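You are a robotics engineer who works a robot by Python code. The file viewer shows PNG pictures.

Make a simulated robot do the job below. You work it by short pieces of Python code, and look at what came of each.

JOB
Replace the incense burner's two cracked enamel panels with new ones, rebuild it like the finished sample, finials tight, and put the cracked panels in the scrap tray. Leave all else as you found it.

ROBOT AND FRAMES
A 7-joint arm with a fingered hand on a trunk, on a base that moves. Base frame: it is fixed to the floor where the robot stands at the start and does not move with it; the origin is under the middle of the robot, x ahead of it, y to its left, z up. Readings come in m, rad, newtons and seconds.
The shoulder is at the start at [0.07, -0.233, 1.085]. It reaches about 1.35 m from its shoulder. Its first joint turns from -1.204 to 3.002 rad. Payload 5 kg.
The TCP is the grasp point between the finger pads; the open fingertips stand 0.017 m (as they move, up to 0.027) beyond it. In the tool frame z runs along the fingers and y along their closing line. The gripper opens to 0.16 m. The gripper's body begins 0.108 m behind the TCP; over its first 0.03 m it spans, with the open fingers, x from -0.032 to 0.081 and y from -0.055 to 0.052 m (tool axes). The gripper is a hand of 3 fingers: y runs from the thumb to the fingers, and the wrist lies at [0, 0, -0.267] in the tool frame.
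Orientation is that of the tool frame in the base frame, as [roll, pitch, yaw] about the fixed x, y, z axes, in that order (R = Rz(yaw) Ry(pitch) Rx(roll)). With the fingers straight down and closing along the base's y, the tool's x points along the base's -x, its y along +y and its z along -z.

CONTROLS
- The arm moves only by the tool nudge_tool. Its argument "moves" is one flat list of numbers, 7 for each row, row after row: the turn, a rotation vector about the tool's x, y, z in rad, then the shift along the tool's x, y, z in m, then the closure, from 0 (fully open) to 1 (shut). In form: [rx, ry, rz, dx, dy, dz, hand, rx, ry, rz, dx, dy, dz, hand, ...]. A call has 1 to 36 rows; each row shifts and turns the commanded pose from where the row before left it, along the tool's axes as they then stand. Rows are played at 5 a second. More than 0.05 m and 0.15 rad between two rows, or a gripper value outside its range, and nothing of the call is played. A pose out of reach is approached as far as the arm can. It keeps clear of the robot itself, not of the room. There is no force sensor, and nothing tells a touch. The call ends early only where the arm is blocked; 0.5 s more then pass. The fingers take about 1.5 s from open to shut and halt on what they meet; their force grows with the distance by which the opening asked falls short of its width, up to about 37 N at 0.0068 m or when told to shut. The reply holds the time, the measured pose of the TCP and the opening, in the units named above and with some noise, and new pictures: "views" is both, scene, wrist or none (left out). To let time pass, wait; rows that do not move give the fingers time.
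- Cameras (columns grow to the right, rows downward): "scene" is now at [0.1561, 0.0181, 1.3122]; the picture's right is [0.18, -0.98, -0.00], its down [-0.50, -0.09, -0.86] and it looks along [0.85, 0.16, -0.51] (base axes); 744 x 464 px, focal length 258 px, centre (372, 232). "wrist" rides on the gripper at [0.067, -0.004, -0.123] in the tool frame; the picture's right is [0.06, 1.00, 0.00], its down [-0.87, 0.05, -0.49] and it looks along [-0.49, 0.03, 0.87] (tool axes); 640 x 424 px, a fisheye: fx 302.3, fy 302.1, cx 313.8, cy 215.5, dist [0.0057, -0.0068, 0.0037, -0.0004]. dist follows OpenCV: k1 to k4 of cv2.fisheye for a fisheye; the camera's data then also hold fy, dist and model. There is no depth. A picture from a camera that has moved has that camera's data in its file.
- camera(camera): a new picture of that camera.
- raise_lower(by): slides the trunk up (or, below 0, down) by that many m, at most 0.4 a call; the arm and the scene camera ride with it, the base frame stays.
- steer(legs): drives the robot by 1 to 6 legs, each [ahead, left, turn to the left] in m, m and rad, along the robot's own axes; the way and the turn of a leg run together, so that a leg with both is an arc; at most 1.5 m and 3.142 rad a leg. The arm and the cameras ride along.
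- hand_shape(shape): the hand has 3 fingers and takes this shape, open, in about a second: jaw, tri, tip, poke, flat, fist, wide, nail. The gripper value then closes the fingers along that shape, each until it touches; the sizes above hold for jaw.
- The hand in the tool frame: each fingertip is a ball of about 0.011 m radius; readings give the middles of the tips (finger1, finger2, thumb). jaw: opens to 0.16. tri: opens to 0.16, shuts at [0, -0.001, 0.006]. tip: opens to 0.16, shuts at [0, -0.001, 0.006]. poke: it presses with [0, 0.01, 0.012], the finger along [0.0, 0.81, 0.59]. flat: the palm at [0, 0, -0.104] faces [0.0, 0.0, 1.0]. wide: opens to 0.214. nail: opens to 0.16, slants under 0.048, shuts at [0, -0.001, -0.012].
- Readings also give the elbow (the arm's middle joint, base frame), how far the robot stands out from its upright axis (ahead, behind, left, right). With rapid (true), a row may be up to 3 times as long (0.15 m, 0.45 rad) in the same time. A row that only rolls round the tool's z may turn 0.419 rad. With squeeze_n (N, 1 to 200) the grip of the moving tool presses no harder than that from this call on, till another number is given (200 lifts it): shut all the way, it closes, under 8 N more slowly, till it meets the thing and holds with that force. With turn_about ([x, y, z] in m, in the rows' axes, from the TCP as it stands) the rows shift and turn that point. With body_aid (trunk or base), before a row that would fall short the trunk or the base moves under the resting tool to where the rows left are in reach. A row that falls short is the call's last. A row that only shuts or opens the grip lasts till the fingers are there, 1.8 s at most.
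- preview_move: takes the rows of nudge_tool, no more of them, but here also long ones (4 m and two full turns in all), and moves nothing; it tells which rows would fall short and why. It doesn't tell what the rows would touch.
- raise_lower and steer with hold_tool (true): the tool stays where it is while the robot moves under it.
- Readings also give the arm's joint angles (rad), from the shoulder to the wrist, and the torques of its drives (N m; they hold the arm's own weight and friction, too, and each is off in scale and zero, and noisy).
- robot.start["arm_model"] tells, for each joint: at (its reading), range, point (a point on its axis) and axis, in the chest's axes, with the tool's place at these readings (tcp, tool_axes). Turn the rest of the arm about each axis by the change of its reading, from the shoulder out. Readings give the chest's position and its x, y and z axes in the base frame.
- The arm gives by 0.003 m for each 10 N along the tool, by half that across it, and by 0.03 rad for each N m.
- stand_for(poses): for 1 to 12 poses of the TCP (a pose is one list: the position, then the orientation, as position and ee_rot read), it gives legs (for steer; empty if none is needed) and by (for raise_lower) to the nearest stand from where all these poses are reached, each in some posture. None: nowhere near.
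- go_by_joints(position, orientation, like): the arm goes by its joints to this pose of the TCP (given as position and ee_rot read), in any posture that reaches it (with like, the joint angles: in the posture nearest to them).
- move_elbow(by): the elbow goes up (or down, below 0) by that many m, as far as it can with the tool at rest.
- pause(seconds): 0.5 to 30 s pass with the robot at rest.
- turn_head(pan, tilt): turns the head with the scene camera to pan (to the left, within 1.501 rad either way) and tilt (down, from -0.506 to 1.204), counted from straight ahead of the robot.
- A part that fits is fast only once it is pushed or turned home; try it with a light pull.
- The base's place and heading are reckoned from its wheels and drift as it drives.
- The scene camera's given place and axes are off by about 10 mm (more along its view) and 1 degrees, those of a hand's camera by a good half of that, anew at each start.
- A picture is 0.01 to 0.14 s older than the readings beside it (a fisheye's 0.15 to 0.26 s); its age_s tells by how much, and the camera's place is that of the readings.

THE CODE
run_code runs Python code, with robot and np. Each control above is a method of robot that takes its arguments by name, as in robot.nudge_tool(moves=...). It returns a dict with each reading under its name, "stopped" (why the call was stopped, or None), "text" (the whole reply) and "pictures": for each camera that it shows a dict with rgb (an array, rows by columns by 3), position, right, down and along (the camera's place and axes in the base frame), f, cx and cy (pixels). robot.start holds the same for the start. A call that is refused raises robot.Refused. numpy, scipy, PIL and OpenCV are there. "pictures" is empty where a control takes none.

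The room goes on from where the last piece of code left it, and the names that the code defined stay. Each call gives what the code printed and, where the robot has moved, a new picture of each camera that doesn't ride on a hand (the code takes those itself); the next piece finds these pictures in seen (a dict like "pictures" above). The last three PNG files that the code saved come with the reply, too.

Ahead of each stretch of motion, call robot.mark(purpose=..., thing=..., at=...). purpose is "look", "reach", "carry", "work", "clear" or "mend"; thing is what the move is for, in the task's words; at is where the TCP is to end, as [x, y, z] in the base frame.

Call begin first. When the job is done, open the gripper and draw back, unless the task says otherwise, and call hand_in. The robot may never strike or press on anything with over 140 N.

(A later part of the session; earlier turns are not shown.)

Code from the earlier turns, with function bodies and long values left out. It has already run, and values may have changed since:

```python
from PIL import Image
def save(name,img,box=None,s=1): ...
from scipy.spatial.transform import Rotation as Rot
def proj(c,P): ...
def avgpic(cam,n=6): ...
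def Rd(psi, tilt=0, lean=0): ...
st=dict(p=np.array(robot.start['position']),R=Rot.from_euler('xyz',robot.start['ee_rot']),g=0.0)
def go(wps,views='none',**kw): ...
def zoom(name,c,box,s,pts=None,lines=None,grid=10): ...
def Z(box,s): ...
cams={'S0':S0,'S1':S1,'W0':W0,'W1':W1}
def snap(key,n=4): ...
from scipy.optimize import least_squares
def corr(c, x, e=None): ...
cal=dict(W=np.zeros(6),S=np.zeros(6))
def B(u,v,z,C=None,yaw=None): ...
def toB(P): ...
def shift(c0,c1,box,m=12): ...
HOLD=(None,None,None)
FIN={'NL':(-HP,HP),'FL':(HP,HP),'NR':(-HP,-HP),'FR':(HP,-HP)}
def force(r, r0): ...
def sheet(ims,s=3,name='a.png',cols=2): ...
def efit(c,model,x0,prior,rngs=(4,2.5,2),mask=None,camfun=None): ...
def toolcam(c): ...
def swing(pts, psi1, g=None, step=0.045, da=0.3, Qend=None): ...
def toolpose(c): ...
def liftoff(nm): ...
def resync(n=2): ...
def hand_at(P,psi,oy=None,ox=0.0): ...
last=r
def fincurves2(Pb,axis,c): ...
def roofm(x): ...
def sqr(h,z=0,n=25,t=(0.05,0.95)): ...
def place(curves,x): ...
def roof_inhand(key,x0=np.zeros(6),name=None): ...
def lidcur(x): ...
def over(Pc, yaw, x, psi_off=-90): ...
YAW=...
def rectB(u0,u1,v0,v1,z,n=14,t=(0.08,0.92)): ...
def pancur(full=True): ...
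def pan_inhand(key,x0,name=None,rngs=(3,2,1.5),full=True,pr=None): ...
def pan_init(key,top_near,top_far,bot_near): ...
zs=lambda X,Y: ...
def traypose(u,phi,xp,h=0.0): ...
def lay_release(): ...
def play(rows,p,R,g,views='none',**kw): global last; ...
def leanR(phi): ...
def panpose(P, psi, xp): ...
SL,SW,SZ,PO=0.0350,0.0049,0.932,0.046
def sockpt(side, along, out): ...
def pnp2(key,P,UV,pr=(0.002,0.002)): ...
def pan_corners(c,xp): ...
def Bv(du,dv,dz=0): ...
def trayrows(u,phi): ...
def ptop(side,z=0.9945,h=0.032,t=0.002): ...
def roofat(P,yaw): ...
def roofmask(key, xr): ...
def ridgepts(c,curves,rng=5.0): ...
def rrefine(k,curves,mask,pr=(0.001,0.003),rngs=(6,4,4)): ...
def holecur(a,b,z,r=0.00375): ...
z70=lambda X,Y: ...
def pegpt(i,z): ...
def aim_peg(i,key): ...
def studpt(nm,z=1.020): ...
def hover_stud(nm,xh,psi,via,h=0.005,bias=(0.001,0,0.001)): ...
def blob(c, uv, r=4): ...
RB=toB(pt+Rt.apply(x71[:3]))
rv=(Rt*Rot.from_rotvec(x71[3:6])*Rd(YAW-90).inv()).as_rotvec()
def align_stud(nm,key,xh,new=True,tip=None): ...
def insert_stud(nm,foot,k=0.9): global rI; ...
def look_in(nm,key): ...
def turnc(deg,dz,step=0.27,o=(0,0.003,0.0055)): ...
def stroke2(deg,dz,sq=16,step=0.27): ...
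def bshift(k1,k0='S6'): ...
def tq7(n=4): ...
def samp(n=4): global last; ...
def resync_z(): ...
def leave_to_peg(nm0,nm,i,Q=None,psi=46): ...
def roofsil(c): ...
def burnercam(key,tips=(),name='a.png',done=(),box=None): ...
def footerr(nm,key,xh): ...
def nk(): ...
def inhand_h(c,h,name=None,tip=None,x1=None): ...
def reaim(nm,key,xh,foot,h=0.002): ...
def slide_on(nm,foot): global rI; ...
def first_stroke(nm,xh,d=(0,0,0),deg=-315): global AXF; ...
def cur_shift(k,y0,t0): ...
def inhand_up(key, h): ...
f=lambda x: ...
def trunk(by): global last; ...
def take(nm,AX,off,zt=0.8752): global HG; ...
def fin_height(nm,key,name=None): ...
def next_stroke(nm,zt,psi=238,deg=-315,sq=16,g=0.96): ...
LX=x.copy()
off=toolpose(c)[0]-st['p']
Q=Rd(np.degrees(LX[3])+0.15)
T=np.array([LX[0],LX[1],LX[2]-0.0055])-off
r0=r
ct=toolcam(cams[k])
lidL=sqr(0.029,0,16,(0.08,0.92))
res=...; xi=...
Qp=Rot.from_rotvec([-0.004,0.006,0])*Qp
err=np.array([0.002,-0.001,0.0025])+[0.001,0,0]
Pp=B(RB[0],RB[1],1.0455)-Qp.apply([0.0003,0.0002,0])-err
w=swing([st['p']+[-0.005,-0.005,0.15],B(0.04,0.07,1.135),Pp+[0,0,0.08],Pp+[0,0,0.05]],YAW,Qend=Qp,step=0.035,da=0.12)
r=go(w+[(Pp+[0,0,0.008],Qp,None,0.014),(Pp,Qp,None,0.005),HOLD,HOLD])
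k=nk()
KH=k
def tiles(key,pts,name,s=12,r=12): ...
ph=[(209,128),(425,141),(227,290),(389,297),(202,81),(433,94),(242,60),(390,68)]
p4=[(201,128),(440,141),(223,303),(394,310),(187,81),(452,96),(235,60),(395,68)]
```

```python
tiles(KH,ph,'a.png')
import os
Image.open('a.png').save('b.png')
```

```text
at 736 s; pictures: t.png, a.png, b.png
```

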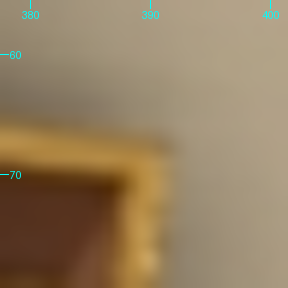

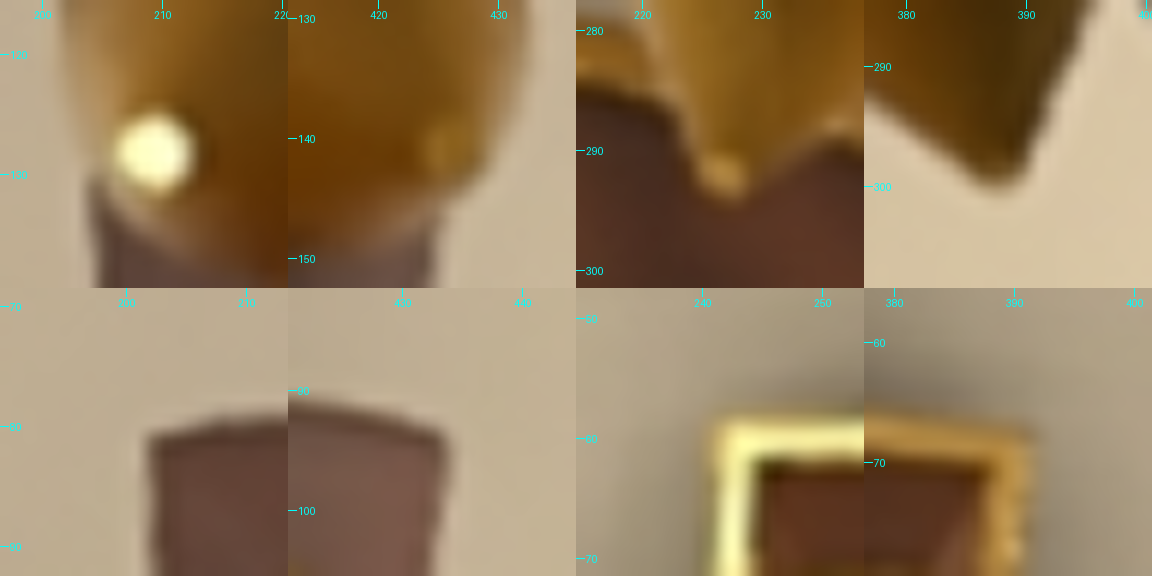

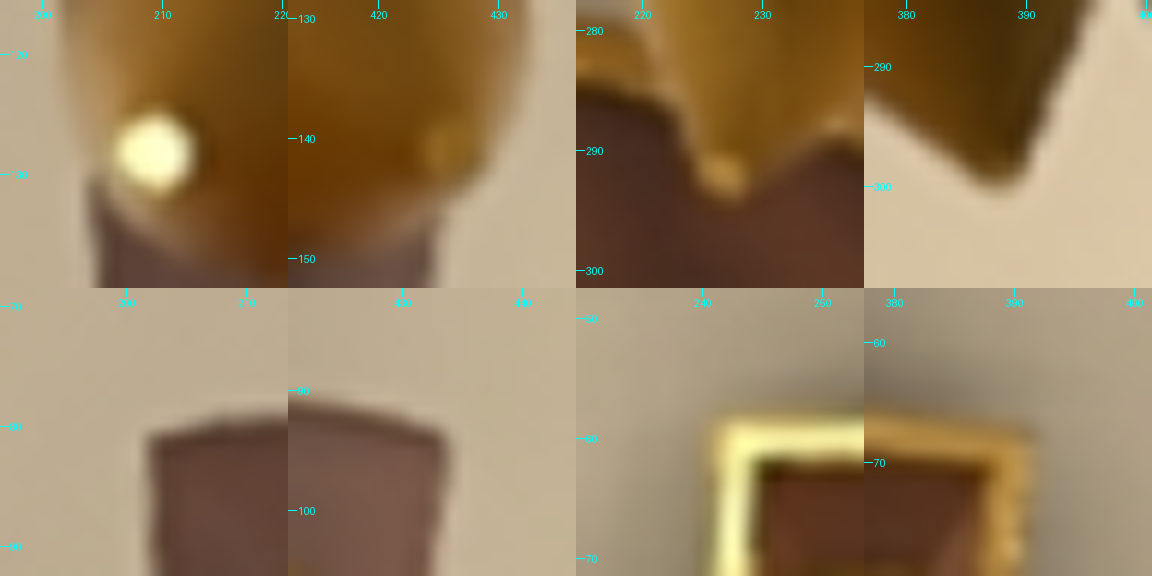

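```python
UVh=np.array([(209.3,128.2),(426,140.7),(226.6,292.0),(387.4,298.6),(201.7,80.8),(433.8,93.9),(244.2,61.8),(388.2,70.4)])
UV4=np.array([(200.1,128.8),(438.8,142.4),(222.7,305.0),(394.2,311.0),(194.4,76.8),(444.4,92.4),(241.8,59.8),(391.5,68.8)])
PB=np.array([B(-PO,-PO,1.048),B(-PO,PO,1.048),B(PO,-PO,1.048),B(PO,PO,1.048),B(-0.0639,-0.0639,1.0058),B(-0.0639,0.0639,1.0058),B(-0.0728,-0.0728,0.8605),B(-0.0728,0.0728,0.8605)])
wt=np.array([1,1,1,1,1,1,0.5,0.5])[:,None]
sh=shift(cams[KH],cams['W4'],(285,172,350,205),m=6); print('lid shift now->W4',sh)
ctl=toolcam(cams[KH])
pts_l=np.array([[0.029,-0.029,0],[0.029,0.029,0],[-0.029,0.029,0],[-0.029,-0.029,0]])
out={}
for key,UV in ((KH,UVh),('W4',UV4)):
    c0=corr(cams[key],cal['W'])
    f=lambda e: np.concatenate([((proj(corr(c0,np.zeros(6),e),PB)-UV)*wt).ravel()/0.4,e[:2]/0.004,e[2:3]/0.2,e[3:]/0.01])
    o=least_squares(f,np.zeros(6),x_scale=0.001); c=corr(c0,np.zeros(6),o.x); pt,Rt=toolpose(c)
    xl=xi.copy()
    if key=='W4': xl[0]-=sh[1]/ (proj(ctl,[[0.019,0,-0.018]])-proj(ctl,[[0.020,0,-0.018]]))[0,1]*0.001; xl[1]+=0
    Pl_=pt+Rt.apply(xl[:3]); foot=pt+Rt.apply(xl[:3]+Rot.from_rotvec(xl[3:]).apply([0,0,0.04]))
    print(key,(o.x*1000).round(1),'res',(proj(c,PB)-UV).round(1).tolist()); print('  lid',(xl*1000).round(1),'rim in B',(toB(Pl_)*1000).round(1),'spigot',(toB(foot)*1000).round(1),'rot',((Rt*Rd(YAW).inv()).as_rotvec()*1000).round(1))
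    out[key]=(foot,Rt)
```

```text
lid shift now->W4 [-0.4799  2.429   0.9449]
W126 [ 0.9  0.5  5.7  1.4 -1.5  1.5] res [[-0.1, 0.0], [-0.6, -0.0], [0.3, 0.2], [0.4, 0.3], [0.2, -0.6], [-0.1, 0.3], [-1.0, -0.3], [0.9, -0.3]]
  lid [  0.8   0.3  -6.7   3.  -13.4   2.4] rim in B [  -4.1    0.6 1051.9] spigot [  -3.5    0.5 1011.9] rot [ 2.4  0.1 -4.9]
W4 [ 1.7  1.2 66.1 -0.2 -2.8  1.1] res [[0.2, -0.1], [-0.1, 0.1], [-0.2, -0.1], [0.3, 0.4], [0.2, 0.2], [-0.3, -0.1], [-1.0, -0.5], [1.2, -0.6]]
  lid [ -0.2   0.3  -6.7   3.  -13.4   2.4] rim in B [  -0.2   -0.1 1039.3] spigot [  0.3  -0.1 999.3] rot [ 2.6  2.7 -5.6]
at 736 s; pictures: none, as the robot has not moved
```

```python
rI=last; p=st['p']+Bv(0.0037,-0.0006,0)
r=go([(p+[0,0,-0.0015],None,None,0.002),(p+[0,0,-0.0085],None,None,0.0025)]); F=force(r,rI); print(F.round(1),r['position'][2]-rI['position'][2])
k=nk(); c=snap(k); print(shift(cams[KH],c,(285,172,350,205),m=6)); save('a.png',c['rgb'],box=(150,20,480,330),s=3)
```

```text
t 737.8  B [0.0021 0.0014 1.0344] err [ 0.  -0.  -0.1] rot [ 5. -8. -6.] w 0.052 q7 0.923 Fxy [0.  0.2] tq [52.3, -17.8, -0.02]
[ 0.5 -0.5  0.3] -0.009200000000000097
[ 0.0039 -1.0718  0.9836]
at 738 s; pictures: scene, a.png
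```

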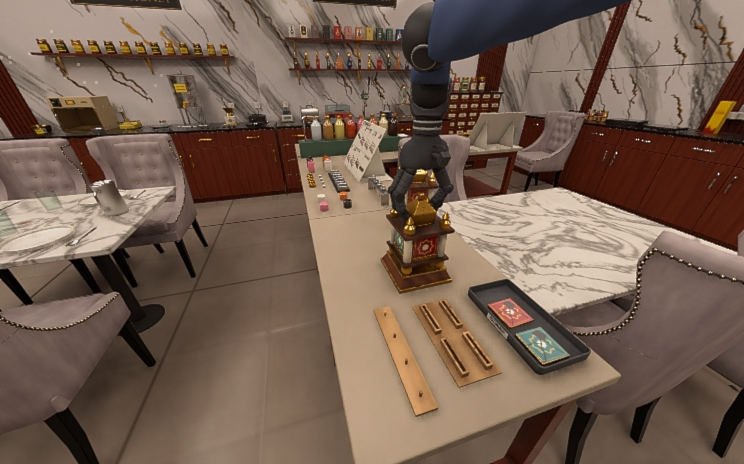

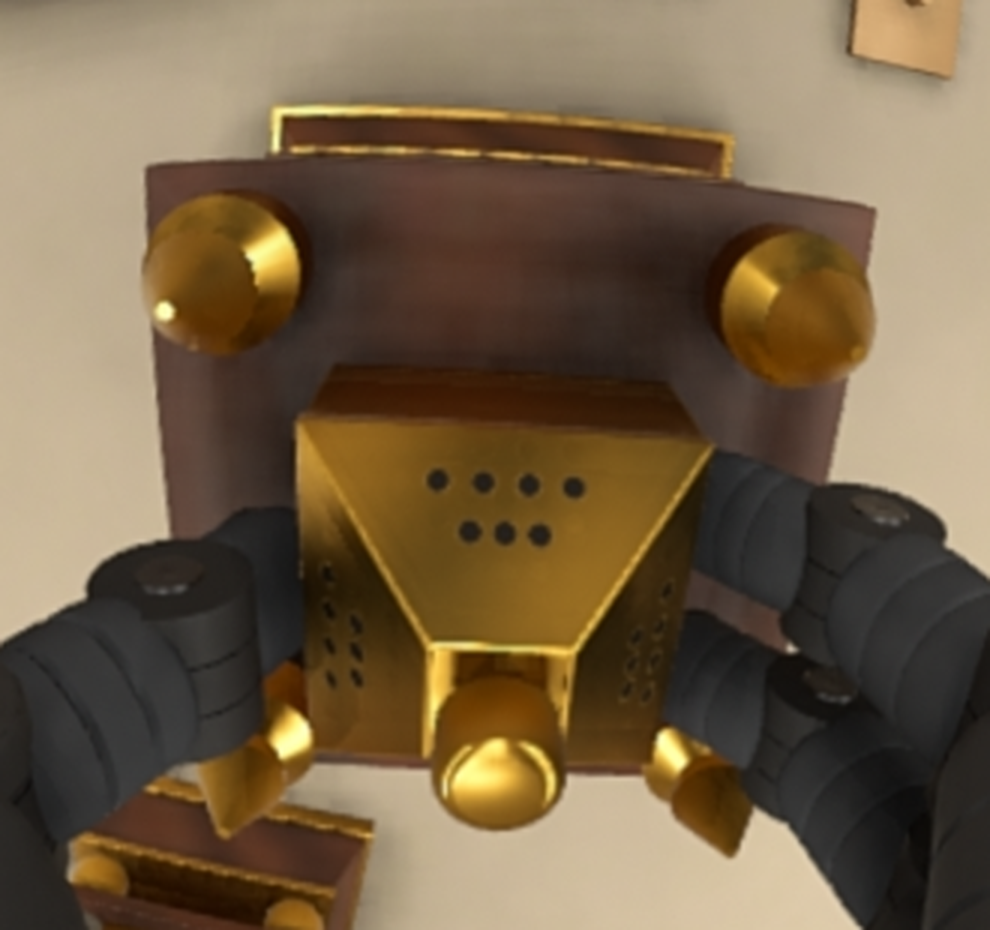

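```python
r=go([(st['p']+[0,0,-0.0045],None,None,0.0015),HOLD]); F=force(r,rI); print(F.round(1),r['position'][2]-rI['position'][2])
k=nk(); c=snap(k); print(shift(cams['W4'],c,(285,172,350,205),m=8),shift(cams['W4'],c,(185,70,255,150),m=8),shift(cams['W4'],c,(380,85,452,160),m=8))
sheet([c['rgb'][40:330,170:470],cams['W4']['rgb'][40:330,170:470]],s=2.5)
```

```text
t 738.7  B [0.0023 0.0001 1.0317] err [ 0.8 -1.1  1.7] rot [ 5. -8. -6.] w 0.0495 q7 0.923 Fxy [0.9 1. ] tq [48.07, -15.99, -0.02]
[1.  0.1 6.1] -0.011900000000000022
[-0.7079 -4.1914  0.8611] [ 1.157  -2.7623  0.9831] [ 1.0197 -2.8315  0.9925]
at 739 s; pictures: scene, a.png
```

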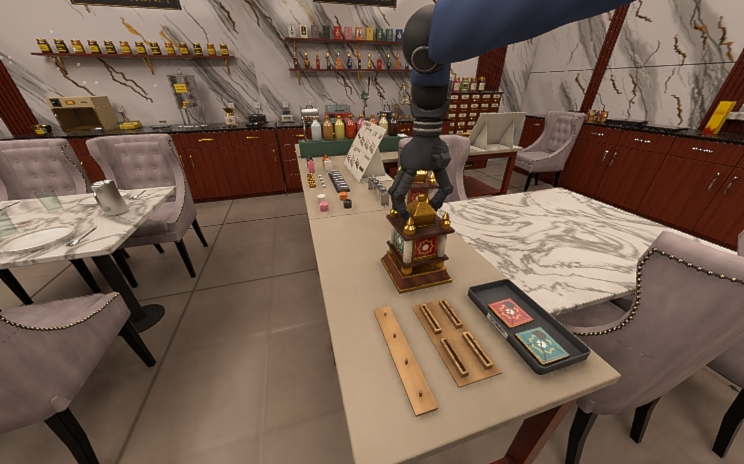

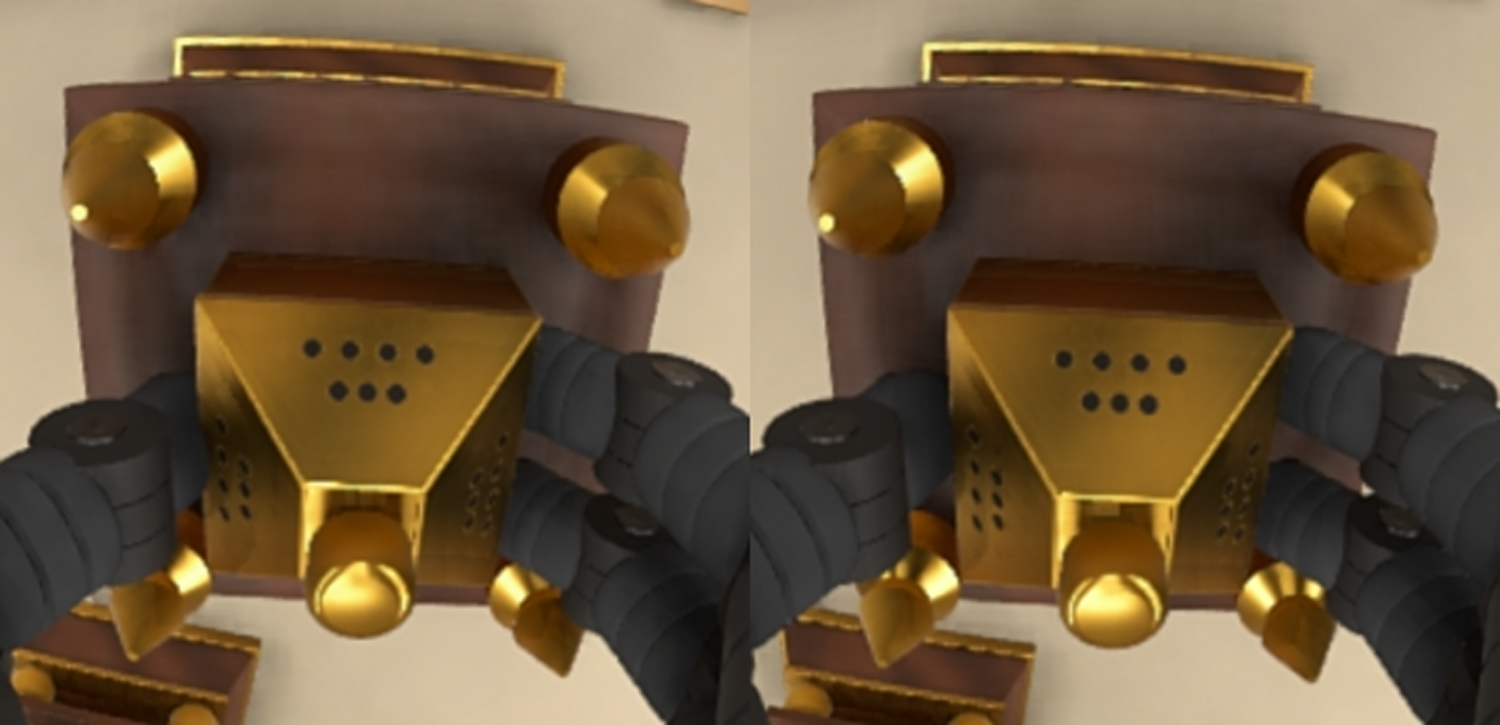

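```python
END=np.array([0.56,-0.12,1.17])
robot.mark(purpose='clear',thing='lid',at=list(END))
r=go([(None,None,0.54)])
k=nk(); snap(k); KSEAT=k
p0=st['p'].copy()
r=go([(p0+[0,0,0.012],None,None,0.012),(p0+[0,0,0.09],None,None,0.028)])
k=nk(); c=snap(k); save('a.png',c['rgb'],s=2)
```

```text
t 739.9  B [0.0016 0.0014 1.0309] err [-0.4 -0.3  0.9] rot [ 5. -8. -6.] w 0.0724 q7 0.925 Fxy [-0.2 -0.1] tq [50.06, -17.93, -0.07]
t 741.1  B [-0.001   0.0023  1.1205] err [-3.1 -0.7  0.5] rot [ 7. -9. -9.] w 0.0722 q7 0.819 Fxy [0.5 0.3] tq [46.24, -18.91, 0.03]
at 741 s; pictures: scene, a.png
```

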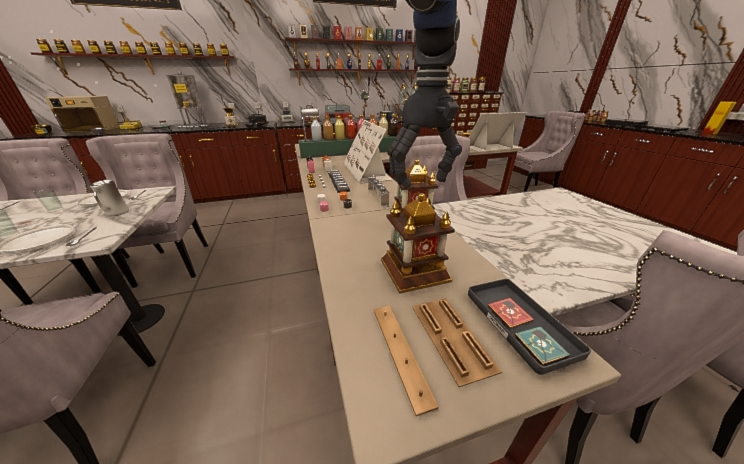

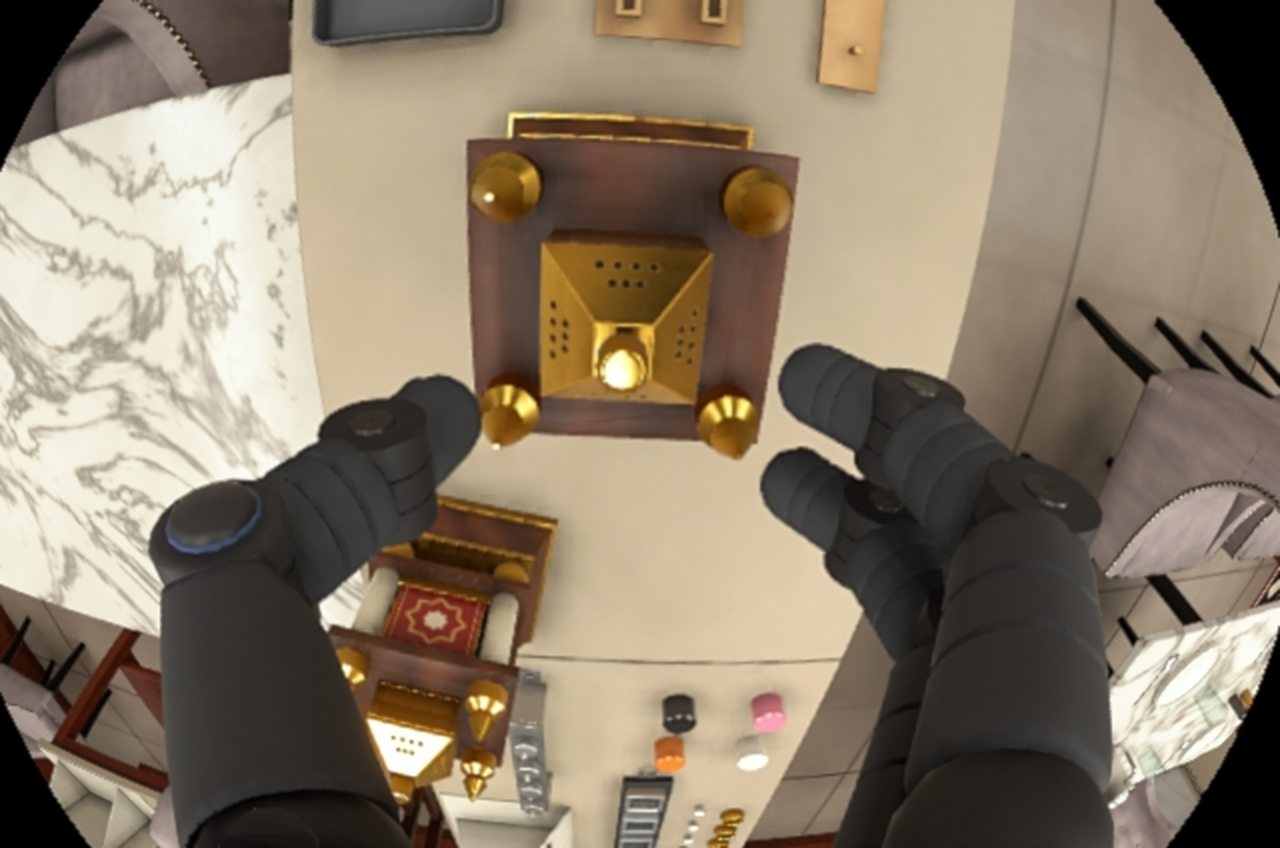

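```python
w=swing([st['p']+[-0.03,-0.02,0.035],END],YAW,g=0.0,step=0.04,da=0.12)+[HOLD]
r=go(w)
k=nk(); c=snap(k); save('a.png',c['rgb'],s=2)
s=avgpic('scene',8); cams['S16']=s
print([ (kk,cams[kk]['along'].round(3),cams[kk]['position'].round(3)) for kk in ('S0','S1','S16')])
sheet([cams['S1']['rgb'][100:440,290:640],s['rgb'][100:440,290:640]],s=2.5,name='b.png')
sheet([cams['S1']['rgb'][150:295,370:465],s['rgb'][150:295,370:465]],s=8,name='c.png')
```

```text
t 743.3  B [-0.2267 -0.0342  1.1681] err [-2.2 -1.  -1.9] rot [  8. -12.  -1.] w 0.1602 q7 0.92 Fxy [ 0.2 -0.6] tq [29.07, -18.97, -0.07]
[('S0', array([ 0.845,  0.158, -0.511]), array([0.156, 0.018, 1.312])), ('S1', array([ 0.845,  0.158, -0.511]), array([0.157, 0.017, 1.312])), ('S16', array([ 0.846,  0.16 , -0.509]), array([0.155, 0.014, 1.312]))]
at 743 s; pictures: scene, a.png, b.png, c.png
```

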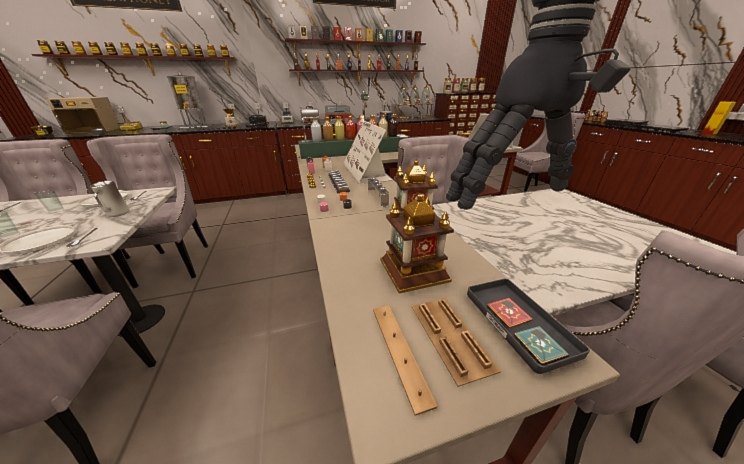

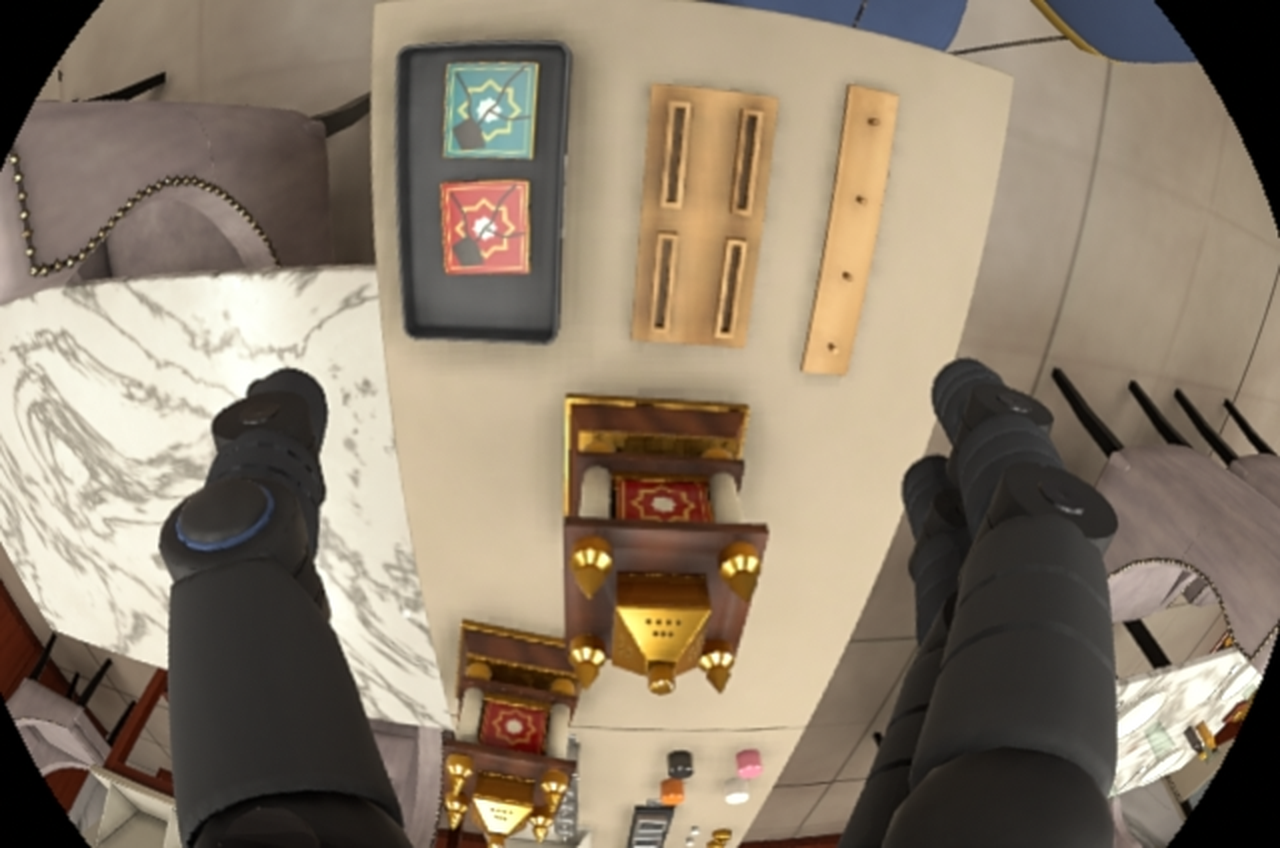

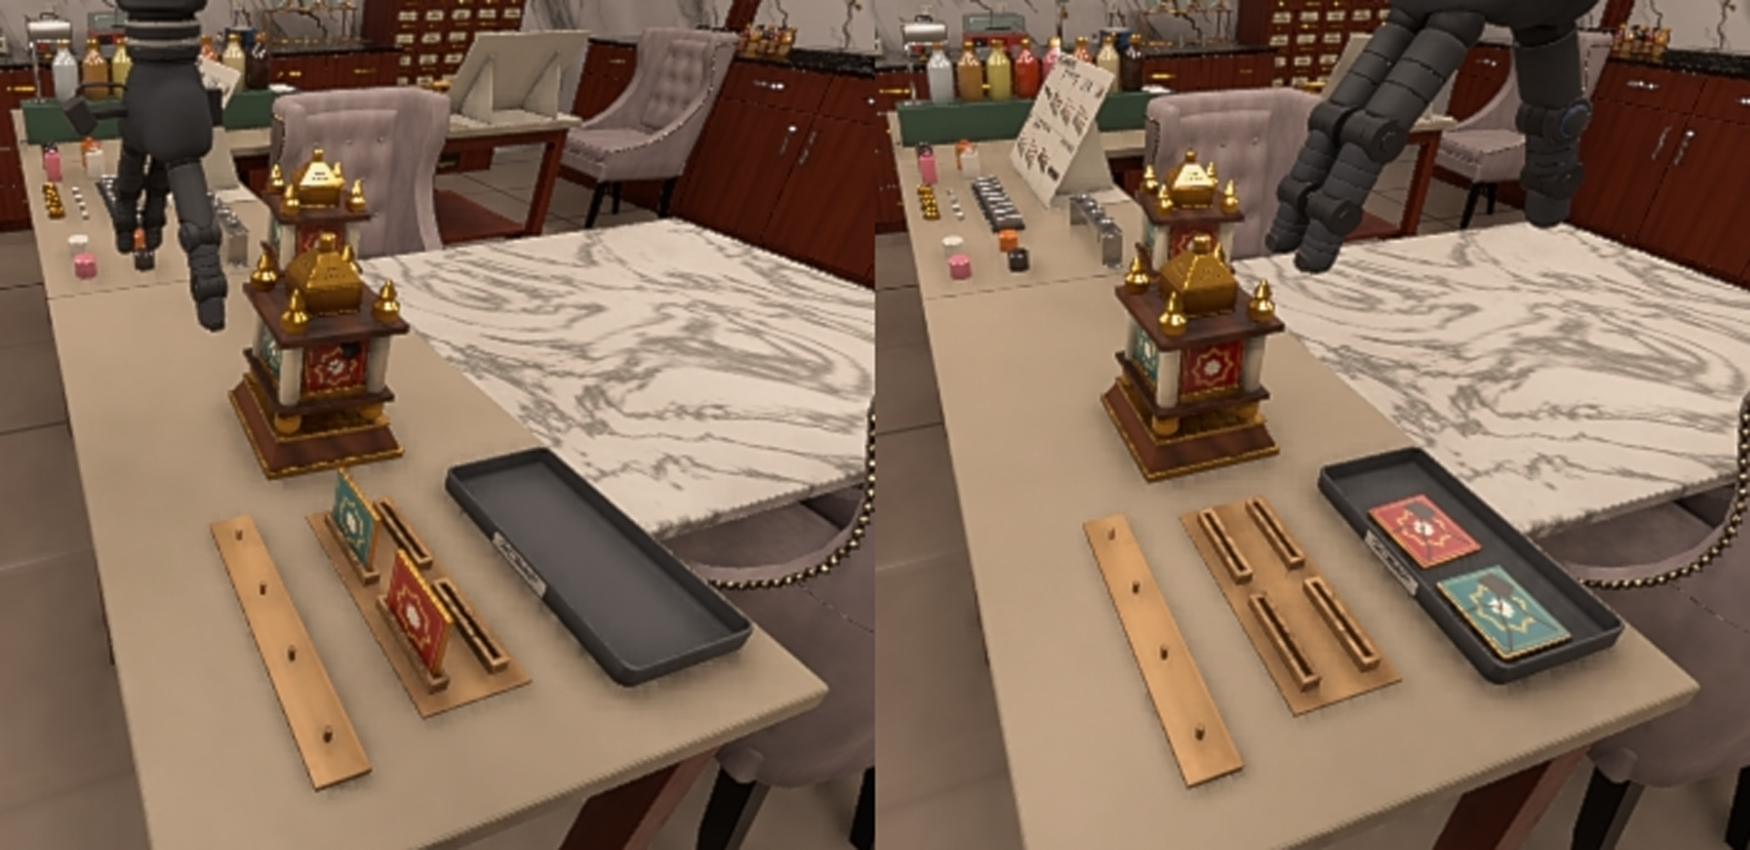

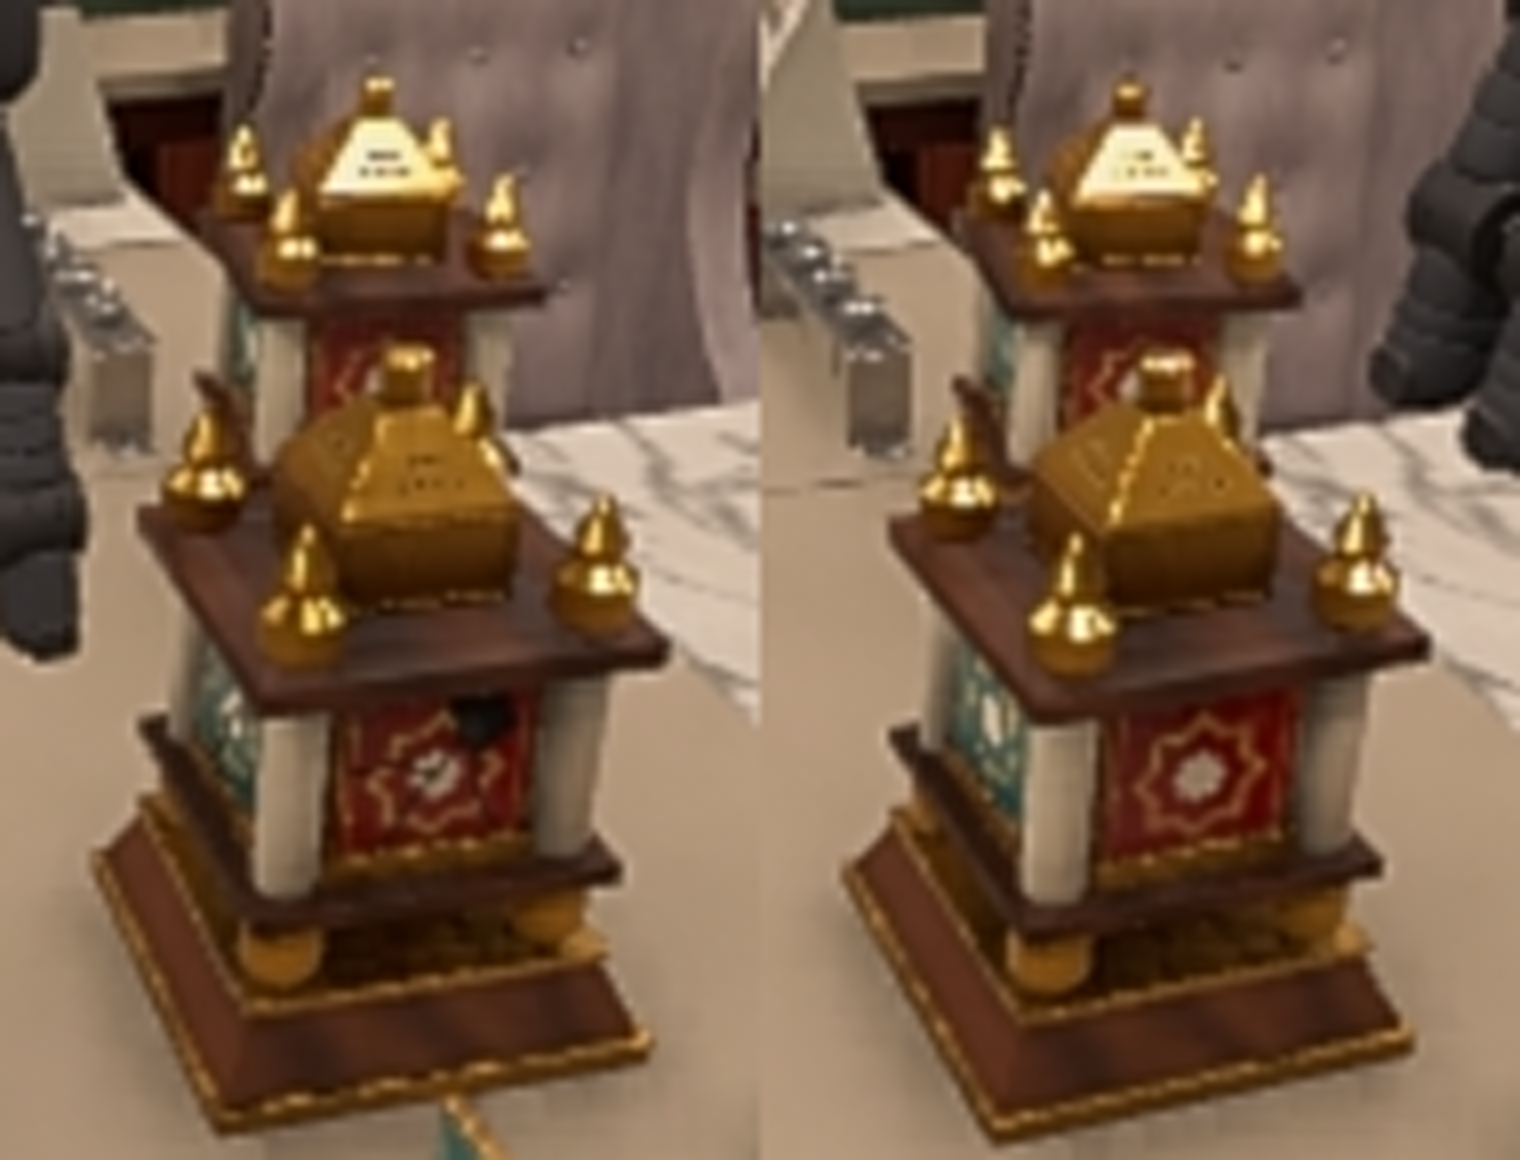

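Request:
hand_in()

```text
Handed in.
```

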